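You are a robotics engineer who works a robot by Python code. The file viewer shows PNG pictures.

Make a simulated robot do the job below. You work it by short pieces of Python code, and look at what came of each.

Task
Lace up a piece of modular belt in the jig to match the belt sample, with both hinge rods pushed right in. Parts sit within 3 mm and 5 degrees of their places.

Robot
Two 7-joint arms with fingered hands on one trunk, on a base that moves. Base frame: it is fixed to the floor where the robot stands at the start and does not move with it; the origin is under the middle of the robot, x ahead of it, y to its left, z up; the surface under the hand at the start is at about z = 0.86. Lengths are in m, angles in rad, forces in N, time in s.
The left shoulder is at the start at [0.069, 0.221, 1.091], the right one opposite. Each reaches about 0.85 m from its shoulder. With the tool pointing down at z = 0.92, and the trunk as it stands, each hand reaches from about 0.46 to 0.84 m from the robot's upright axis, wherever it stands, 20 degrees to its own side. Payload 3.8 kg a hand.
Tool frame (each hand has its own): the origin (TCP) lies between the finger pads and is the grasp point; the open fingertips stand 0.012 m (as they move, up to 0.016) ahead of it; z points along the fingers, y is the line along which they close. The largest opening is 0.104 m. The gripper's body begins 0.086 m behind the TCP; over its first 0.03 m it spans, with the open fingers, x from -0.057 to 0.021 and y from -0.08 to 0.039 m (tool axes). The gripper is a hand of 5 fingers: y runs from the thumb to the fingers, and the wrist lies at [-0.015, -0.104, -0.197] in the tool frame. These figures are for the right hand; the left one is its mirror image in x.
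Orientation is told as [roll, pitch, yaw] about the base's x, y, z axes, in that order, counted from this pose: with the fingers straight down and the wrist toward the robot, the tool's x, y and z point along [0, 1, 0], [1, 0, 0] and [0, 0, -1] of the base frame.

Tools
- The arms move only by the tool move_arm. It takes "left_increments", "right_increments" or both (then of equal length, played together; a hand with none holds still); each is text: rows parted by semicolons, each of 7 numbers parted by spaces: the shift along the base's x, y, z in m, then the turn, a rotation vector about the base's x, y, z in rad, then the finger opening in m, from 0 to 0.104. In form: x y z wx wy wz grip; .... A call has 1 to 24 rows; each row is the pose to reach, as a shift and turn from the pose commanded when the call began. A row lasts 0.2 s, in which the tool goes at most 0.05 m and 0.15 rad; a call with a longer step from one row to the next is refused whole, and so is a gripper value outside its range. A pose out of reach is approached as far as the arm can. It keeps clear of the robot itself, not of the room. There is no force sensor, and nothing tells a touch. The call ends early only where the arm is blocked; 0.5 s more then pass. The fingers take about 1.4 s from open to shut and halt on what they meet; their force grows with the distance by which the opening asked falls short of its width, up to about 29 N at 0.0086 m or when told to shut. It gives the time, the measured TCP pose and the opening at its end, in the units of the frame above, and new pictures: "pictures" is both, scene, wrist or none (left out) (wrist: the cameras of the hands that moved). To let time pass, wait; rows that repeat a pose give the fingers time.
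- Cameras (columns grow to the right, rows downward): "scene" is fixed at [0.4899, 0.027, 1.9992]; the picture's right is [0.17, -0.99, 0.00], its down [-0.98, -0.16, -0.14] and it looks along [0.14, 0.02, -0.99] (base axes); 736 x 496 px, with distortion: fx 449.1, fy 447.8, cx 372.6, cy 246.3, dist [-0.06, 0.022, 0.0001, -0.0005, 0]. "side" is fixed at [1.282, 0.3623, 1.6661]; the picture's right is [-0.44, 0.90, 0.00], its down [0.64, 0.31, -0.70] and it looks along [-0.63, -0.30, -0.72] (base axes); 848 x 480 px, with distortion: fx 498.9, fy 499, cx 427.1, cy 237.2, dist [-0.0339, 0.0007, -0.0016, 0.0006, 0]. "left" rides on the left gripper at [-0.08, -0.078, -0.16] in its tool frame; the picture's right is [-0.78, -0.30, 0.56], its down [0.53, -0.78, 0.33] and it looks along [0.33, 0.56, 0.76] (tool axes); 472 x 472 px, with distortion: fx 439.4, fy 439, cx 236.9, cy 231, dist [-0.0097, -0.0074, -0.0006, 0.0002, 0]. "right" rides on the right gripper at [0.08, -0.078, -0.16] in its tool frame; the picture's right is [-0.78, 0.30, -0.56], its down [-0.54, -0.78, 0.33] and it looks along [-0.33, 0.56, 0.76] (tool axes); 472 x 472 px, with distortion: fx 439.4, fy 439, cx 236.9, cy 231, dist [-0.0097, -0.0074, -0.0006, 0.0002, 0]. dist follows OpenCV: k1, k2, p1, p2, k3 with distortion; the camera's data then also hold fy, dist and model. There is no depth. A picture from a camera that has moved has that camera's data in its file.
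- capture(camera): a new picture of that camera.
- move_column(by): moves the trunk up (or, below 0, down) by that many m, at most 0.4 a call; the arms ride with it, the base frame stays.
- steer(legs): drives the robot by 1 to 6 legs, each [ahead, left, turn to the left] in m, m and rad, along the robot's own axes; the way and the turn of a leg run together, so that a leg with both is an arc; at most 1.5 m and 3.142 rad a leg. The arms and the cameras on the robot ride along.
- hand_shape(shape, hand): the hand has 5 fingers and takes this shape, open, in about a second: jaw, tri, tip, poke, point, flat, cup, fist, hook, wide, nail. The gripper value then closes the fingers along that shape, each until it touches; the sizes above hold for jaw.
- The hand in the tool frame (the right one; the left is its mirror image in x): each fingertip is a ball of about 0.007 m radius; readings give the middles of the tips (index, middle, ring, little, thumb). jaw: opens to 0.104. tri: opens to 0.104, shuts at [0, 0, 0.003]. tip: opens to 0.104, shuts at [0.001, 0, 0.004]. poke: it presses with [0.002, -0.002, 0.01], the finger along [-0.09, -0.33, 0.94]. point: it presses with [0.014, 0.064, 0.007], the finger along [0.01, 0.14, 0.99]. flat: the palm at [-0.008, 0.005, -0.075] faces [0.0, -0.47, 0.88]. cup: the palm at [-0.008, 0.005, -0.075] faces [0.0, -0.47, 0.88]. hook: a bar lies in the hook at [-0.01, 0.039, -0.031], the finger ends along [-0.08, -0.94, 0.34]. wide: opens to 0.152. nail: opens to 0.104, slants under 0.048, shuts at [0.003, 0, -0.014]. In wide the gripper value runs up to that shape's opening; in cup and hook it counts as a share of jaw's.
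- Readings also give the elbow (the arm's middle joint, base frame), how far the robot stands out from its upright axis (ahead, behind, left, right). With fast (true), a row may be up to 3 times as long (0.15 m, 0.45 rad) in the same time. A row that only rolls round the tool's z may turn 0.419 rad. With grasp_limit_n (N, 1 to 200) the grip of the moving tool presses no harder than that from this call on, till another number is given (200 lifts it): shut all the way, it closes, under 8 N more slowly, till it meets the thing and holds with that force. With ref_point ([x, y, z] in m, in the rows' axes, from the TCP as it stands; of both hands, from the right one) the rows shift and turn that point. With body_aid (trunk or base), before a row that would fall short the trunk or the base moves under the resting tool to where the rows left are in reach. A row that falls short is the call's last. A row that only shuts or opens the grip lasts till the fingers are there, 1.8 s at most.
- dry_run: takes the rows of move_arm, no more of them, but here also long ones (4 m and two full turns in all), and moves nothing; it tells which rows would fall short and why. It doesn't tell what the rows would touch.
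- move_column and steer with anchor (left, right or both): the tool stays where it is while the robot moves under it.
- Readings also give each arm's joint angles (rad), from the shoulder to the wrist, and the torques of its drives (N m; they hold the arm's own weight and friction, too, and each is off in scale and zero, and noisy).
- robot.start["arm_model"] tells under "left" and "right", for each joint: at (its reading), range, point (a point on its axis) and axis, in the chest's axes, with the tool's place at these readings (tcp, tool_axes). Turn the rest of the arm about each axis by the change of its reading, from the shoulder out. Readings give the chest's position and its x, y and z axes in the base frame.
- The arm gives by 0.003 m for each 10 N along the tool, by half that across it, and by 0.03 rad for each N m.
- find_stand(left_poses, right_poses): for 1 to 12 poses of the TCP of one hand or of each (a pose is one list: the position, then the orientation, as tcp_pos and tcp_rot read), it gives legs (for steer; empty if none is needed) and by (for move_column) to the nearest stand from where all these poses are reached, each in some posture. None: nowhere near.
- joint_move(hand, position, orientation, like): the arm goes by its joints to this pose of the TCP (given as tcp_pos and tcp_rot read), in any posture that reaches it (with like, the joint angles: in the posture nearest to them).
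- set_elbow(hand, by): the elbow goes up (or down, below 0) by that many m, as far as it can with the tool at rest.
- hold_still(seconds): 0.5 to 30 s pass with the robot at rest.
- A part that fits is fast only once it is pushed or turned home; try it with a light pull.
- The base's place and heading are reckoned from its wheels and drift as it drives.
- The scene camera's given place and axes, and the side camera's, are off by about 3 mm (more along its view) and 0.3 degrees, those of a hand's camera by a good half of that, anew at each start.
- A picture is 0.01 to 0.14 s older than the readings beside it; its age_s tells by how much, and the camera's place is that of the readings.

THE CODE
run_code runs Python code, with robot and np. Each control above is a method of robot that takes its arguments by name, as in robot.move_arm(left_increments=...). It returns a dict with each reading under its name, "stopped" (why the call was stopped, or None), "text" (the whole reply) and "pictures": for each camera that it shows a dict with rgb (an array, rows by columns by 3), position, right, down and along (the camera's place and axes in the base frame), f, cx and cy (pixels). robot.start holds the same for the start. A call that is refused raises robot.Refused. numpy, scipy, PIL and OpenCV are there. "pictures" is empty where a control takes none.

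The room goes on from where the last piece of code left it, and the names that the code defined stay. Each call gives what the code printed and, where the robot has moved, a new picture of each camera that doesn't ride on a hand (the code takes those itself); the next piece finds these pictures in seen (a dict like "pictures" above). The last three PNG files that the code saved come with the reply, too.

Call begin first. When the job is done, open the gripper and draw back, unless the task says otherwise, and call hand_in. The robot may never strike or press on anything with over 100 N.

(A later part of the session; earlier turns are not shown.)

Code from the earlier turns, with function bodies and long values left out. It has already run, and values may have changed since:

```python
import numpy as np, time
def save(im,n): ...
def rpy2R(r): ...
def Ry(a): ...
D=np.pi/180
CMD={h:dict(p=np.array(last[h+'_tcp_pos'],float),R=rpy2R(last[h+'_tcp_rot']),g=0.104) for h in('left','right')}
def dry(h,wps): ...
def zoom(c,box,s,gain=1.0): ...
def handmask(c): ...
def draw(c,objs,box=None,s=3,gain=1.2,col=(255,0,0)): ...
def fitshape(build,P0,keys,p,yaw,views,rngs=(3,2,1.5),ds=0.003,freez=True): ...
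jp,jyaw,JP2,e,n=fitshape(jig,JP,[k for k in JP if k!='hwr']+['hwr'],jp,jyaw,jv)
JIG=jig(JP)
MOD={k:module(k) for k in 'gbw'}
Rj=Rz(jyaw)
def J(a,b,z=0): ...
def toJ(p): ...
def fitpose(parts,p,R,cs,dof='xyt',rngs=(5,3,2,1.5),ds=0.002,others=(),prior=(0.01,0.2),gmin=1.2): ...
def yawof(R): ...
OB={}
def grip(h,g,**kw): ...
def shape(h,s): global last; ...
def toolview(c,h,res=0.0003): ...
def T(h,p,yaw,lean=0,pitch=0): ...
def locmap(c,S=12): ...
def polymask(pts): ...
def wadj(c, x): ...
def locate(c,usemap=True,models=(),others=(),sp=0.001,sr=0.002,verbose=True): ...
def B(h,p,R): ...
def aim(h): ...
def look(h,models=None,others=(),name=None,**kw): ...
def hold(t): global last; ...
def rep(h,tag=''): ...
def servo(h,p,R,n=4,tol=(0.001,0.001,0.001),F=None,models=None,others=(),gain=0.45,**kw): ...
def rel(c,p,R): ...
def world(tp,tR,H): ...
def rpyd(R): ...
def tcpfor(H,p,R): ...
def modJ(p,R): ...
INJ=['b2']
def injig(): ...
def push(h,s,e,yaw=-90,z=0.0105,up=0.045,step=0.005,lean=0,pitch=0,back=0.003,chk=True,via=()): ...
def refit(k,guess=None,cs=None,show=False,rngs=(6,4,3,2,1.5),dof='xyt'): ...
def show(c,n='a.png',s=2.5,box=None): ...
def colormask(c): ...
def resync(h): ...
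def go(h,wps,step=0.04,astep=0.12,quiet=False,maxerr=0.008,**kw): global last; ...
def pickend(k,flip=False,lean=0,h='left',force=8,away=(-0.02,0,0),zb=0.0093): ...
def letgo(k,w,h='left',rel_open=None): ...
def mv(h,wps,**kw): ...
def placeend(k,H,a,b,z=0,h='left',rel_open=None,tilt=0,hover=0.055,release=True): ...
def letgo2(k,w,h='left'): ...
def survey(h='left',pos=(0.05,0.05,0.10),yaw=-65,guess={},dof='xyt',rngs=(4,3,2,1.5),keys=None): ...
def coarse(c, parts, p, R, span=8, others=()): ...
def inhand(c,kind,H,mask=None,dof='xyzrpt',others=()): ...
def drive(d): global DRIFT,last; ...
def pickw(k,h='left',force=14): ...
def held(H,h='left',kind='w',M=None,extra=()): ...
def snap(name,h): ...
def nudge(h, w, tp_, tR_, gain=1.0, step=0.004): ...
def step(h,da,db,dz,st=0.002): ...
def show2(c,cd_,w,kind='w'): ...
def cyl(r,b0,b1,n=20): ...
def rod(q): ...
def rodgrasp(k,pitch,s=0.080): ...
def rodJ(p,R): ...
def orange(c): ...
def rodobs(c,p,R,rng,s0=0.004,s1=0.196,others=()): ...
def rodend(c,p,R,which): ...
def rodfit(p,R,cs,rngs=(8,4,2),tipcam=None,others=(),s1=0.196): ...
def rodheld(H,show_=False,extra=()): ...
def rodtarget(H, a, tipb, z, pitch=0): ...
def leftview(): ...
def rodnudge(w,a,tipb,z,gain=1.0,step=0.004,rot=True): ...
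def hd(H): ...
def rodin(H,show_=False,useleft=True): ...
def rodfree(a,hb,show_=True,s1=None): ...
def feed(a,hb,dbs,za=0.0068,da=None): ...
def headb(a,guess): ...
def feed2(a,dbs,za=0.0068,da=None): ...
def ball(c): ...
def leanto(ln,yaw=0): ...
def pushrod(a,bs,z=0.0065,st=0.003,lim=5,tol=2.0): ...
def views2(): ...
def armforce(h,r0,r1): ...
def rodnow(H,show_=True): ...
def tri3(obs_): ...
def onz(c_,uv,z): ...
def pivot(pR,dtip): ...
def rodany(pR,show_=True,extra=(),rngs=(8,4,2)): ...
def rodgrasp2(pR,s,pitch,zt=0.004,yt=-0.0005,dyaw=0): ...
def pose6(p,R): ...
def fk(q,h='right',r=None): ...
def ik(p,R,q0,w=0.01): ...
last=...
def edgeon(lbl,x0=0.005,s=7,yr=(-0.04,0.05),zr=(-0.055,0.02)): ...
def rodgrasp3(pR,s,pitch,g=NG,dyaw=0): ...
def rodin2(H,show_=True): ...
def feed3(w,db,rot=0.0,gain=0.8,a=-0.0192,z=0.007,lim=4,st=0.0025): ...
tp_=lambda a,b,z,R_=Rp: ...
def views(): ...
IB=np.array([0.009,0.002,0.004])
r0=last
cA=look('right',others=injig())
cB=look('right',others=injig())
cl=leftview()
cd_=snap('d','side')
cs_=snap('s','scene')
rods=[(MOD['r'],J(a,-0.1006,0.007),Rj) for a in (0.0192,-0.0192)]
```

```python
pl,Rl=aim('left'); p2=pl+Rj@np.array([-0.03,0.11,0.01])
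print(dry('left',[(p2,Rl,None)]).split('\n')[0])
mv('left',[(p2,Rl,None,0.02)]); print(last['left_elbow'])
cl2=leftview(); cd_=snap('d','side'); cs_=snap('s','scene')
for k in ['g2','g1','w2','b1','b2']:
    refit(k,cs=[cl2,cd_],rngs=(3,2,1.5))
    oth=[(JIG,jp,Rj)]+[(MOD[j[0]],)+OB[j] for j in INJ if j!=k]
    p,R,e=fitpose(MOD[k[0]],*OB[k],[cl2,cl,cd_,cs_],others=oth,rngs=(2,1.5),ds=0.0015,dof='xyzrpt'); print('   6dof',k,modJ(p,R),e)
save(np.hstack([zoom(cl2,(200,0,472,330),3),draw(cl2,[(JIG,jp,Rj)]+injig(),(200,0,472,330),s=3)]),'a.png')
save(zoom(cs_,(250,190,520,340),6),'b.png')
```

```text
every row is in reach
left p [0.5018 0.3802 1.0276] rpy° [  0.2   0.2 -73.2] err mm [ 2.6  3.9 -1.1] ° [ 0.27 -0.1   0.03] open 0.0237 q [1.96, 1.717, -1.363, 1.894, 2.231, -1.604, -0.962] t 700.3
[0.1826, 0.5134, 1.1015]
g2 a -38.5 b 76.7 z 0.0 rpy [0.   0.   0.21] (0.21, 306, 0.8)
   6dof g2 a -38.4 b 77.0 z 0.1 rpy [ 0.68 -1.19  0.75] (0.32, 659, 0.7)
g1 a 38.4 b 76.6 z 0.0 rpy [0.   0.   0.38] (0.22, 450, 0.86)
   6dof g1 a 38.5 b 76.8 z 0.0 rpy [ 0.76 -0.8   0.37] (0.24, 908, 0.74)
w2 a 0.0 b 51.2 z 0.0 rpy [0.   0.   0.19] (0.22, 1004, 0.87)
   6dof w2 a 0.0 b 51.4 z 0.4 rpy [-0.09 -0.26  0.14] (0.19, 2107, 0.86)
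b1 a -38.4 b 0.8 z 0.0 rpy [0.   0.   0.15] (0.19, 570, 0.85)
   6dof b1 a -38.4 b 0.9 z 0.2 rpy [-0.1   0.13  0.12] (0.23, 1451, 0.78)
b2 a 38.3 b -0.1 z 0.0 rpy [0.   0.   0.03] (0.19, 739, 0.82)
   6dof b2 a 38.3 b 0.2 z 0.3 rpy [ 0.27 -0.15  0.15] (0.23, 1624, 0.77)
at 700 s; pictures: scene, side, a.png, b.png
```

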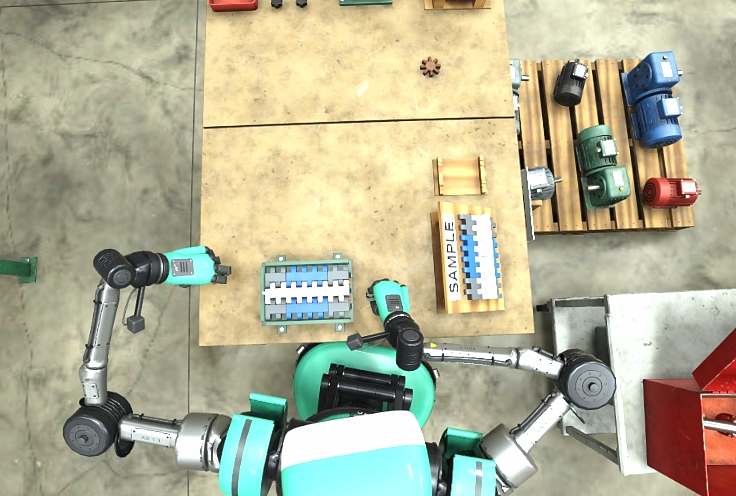

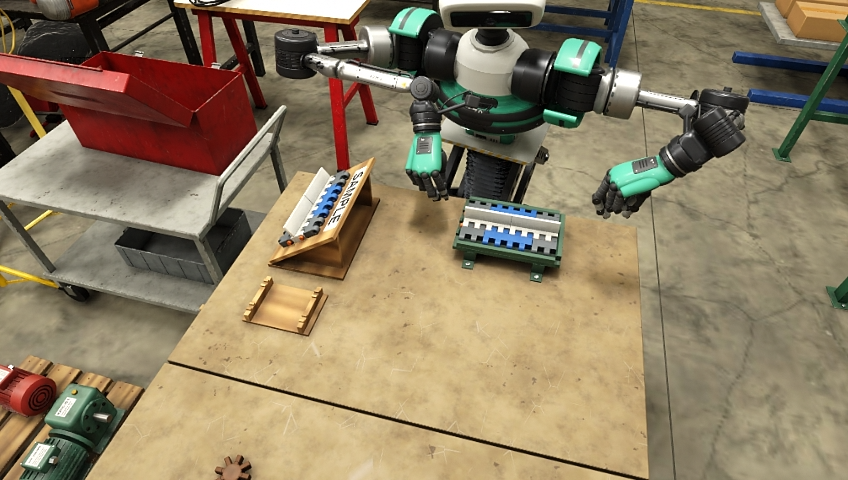

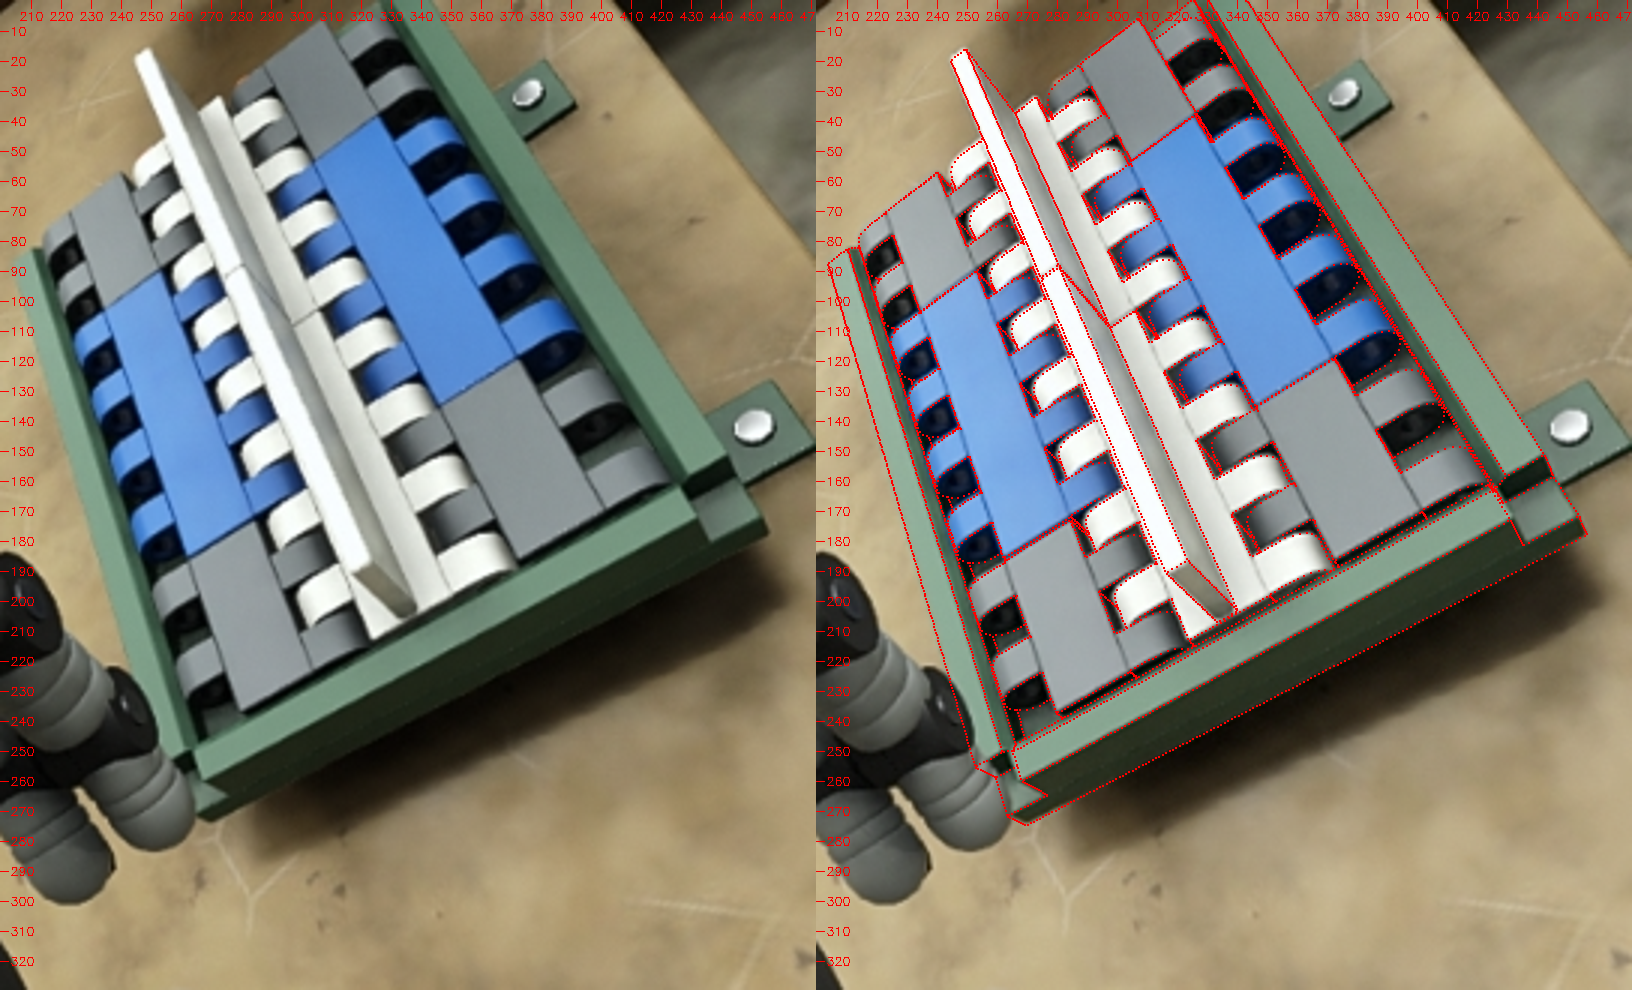

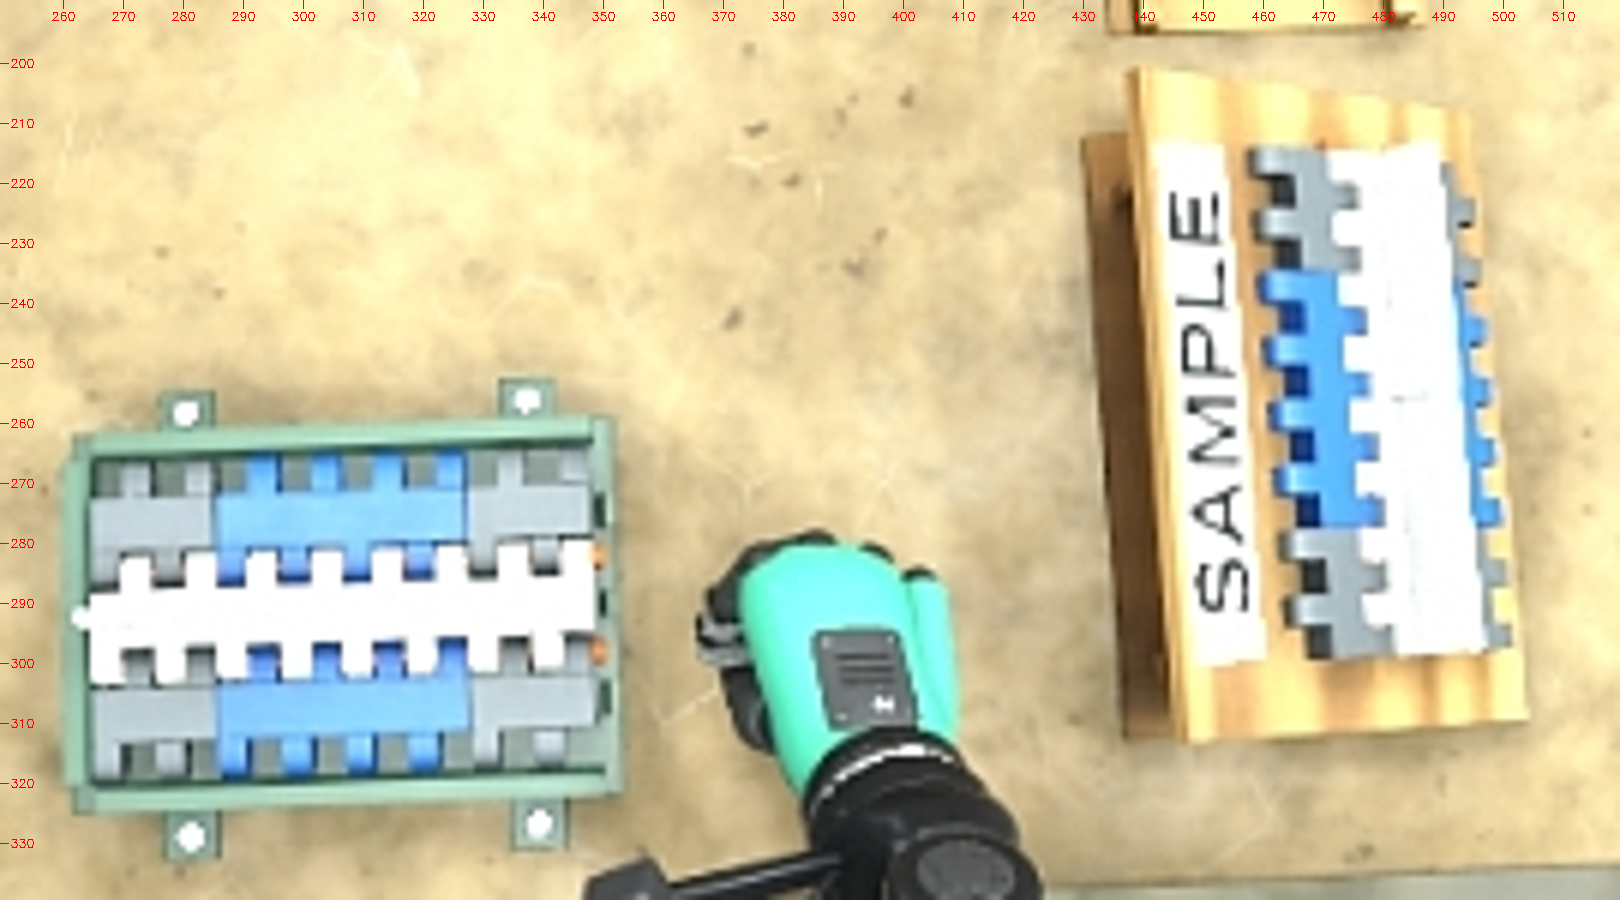

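```python
pa,Ra=aim('right'); pe=J(0.06,-0.21,0.19); Re=Rj@rpy2R([5*D,-10*D,0])
print(dry('right',[(pa+[0,0,0.06],None,None),(pe,Re,None)]).split('\n')[0])
mv('right',[(pa+[0,0,0.06],None,None,0.02),(pe,Re,None,0.025)]); grip('right',0.09,grasp_limit_n=200)
pl,Rl=aim('left'); pf=pl+np.array([0.02,0.02,0.05])
t=dry('left',[(pf,Rl,None)]).split('\n')[0]; print(t)
if t.startswith('every'): mv('left',[(pf,Rl,None,0.02)])
grip('left',0.09); hold(2)
print(last['right_opening'],last['left_opening'],last['right_elbow'],last['left_elbow'])
cl3=leftview(); cd_=snap('d','side'); cs_=snap('s','scene')
for k in INJ: refit(k,cs=[cl3,cd_,cs_],rngs=(2,1.5))
save(np.hstack([zoom(cd_,(440,180,580,290),7),zoom(cs_,(250,240,370,350),7)]),'a.png')
```

```text
every row is in reach
right p [ 0.6113 -0.0104  1.0899] rpy° [ 4.9 -9.9 11.8] err mm [-0.7 -1.8  1.1] ° [ 0.15  0.19 -0.21] open 0.0 q [2.201, 0.689, -1.484, 2.073, 1.299, -1.358, 1.269] t 702.5
every row is in reach
left p [0.5214 0.4006 1.0786] rpy° [  0.1   0.1 -73.2] err mm [ 2.2  4.3 -0.1] ° [ 0.14 -0.08  0.03] open 0.0237 q [1.997, 1.58, -1.279, 1.691, 2.225, -1.749, -0.935] t 704.6
0.09 0.089 [0.4118, -0.3846, 1.206] [0.2239, 0.5125, 1.1104]
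b2 a 38.3 b -0.0 z 0.0 rpy [0.   0.   0.02] (0.24, 1256, 0.75)
g1 a 38.3 b 76.6 z 0.0 rpy [0.   0.   0.47] (0.25, 728, 0.74)
g2 a -38.5 b 76.7 z 0.0 rpy [0.   0.   0.33] (0.34, 597, 0.76)
g4 a 38.1 b -75.6 z 0.0 rpy [ 0.    0.   -0.74] (0.34, 724, 0.68)
b1 a -38.4 b 0.8 z 0.0 rpy [0.   0.   0.18] (0.23, 1121, 0.76)
g3 a -38.2 b -75.1 z 0.0 rpy [0.   0.   1.13] (0.34, 658, 0.65)
w2 a -0.0 b 51.2 z 0.0 rpy [0.   0.   0.07] (0.21, 1522, 0.87)
w1 a -0.1 b -50.2 z 0.0 rpy [ 0.    0.   -0.03] (0.24, 1601, 0.83)
at 708 s; pictures: scene, side, a.png
```

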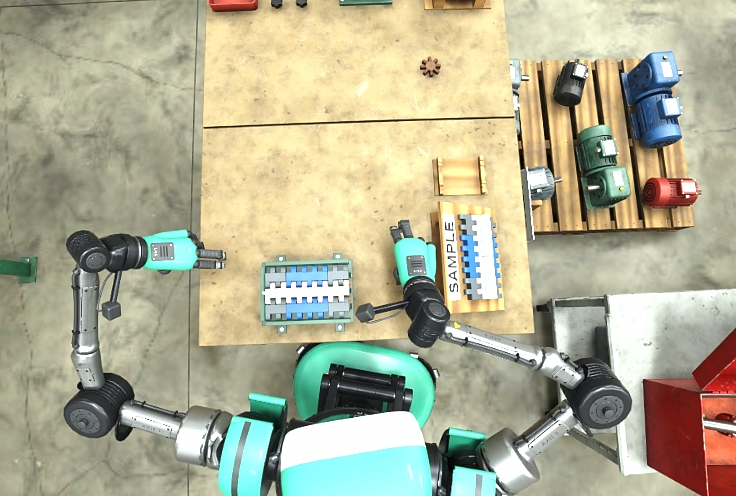

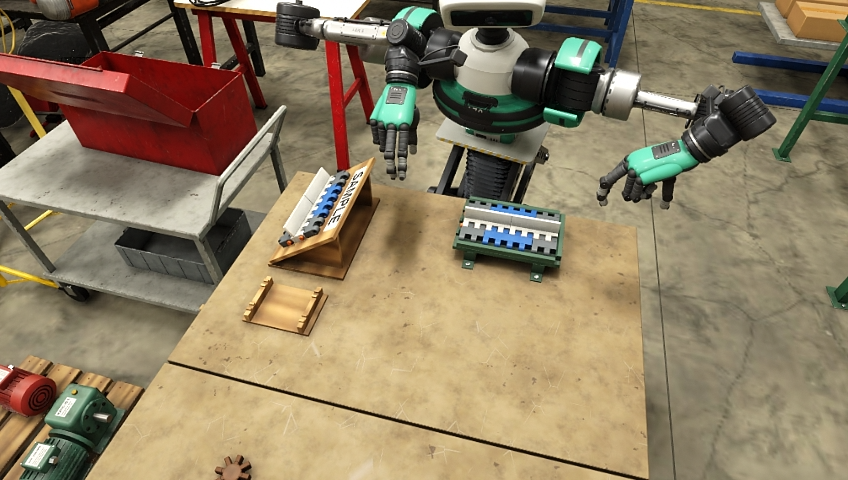

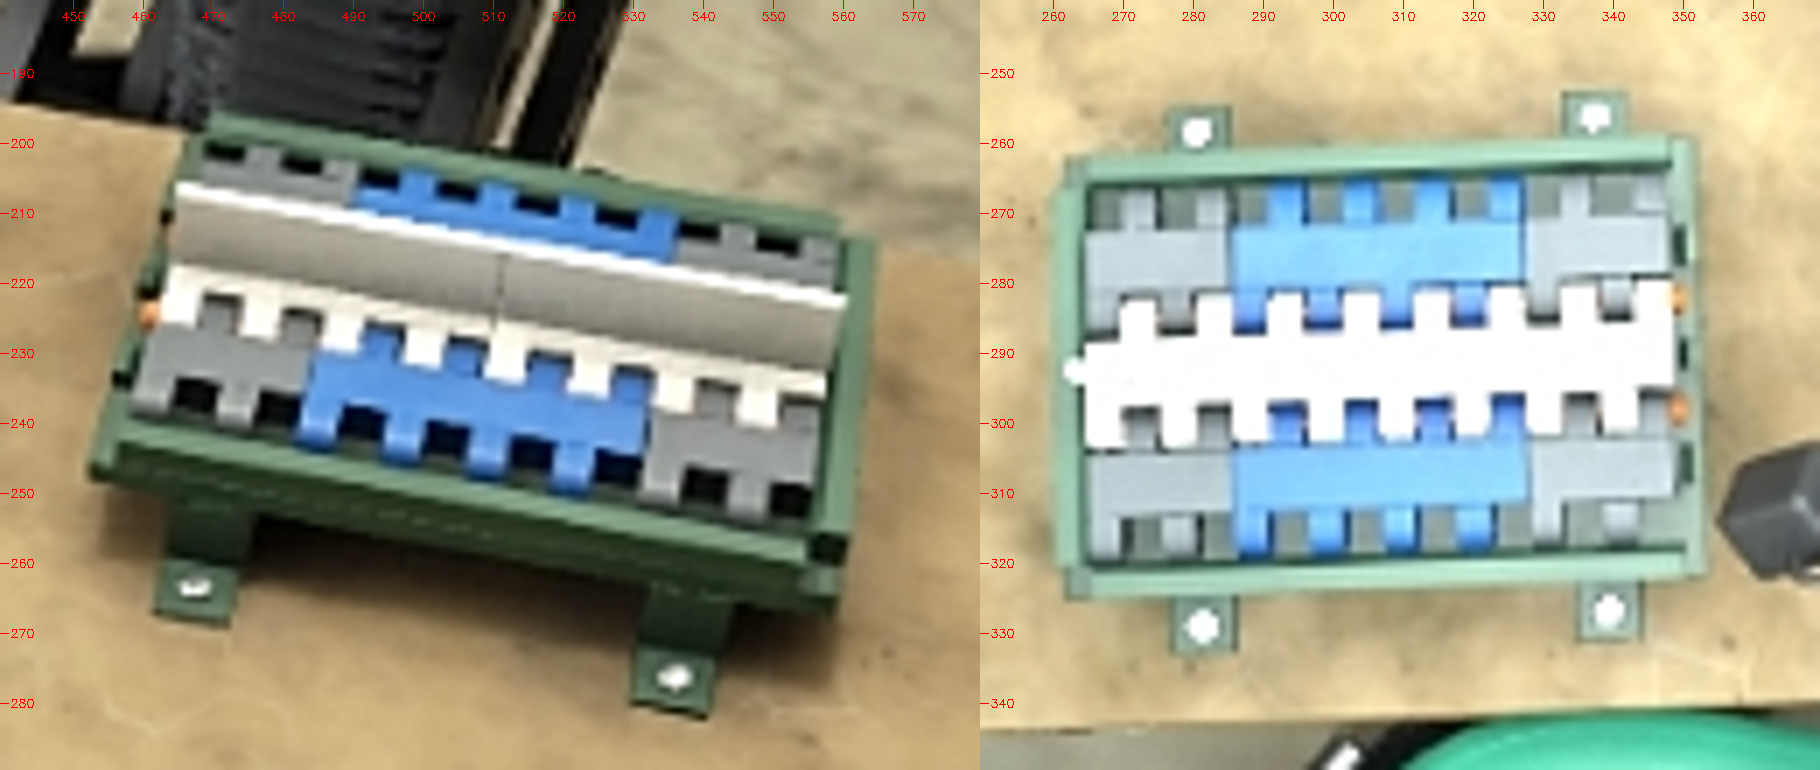

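Request:
hand_in()

```text
Handed in.
```

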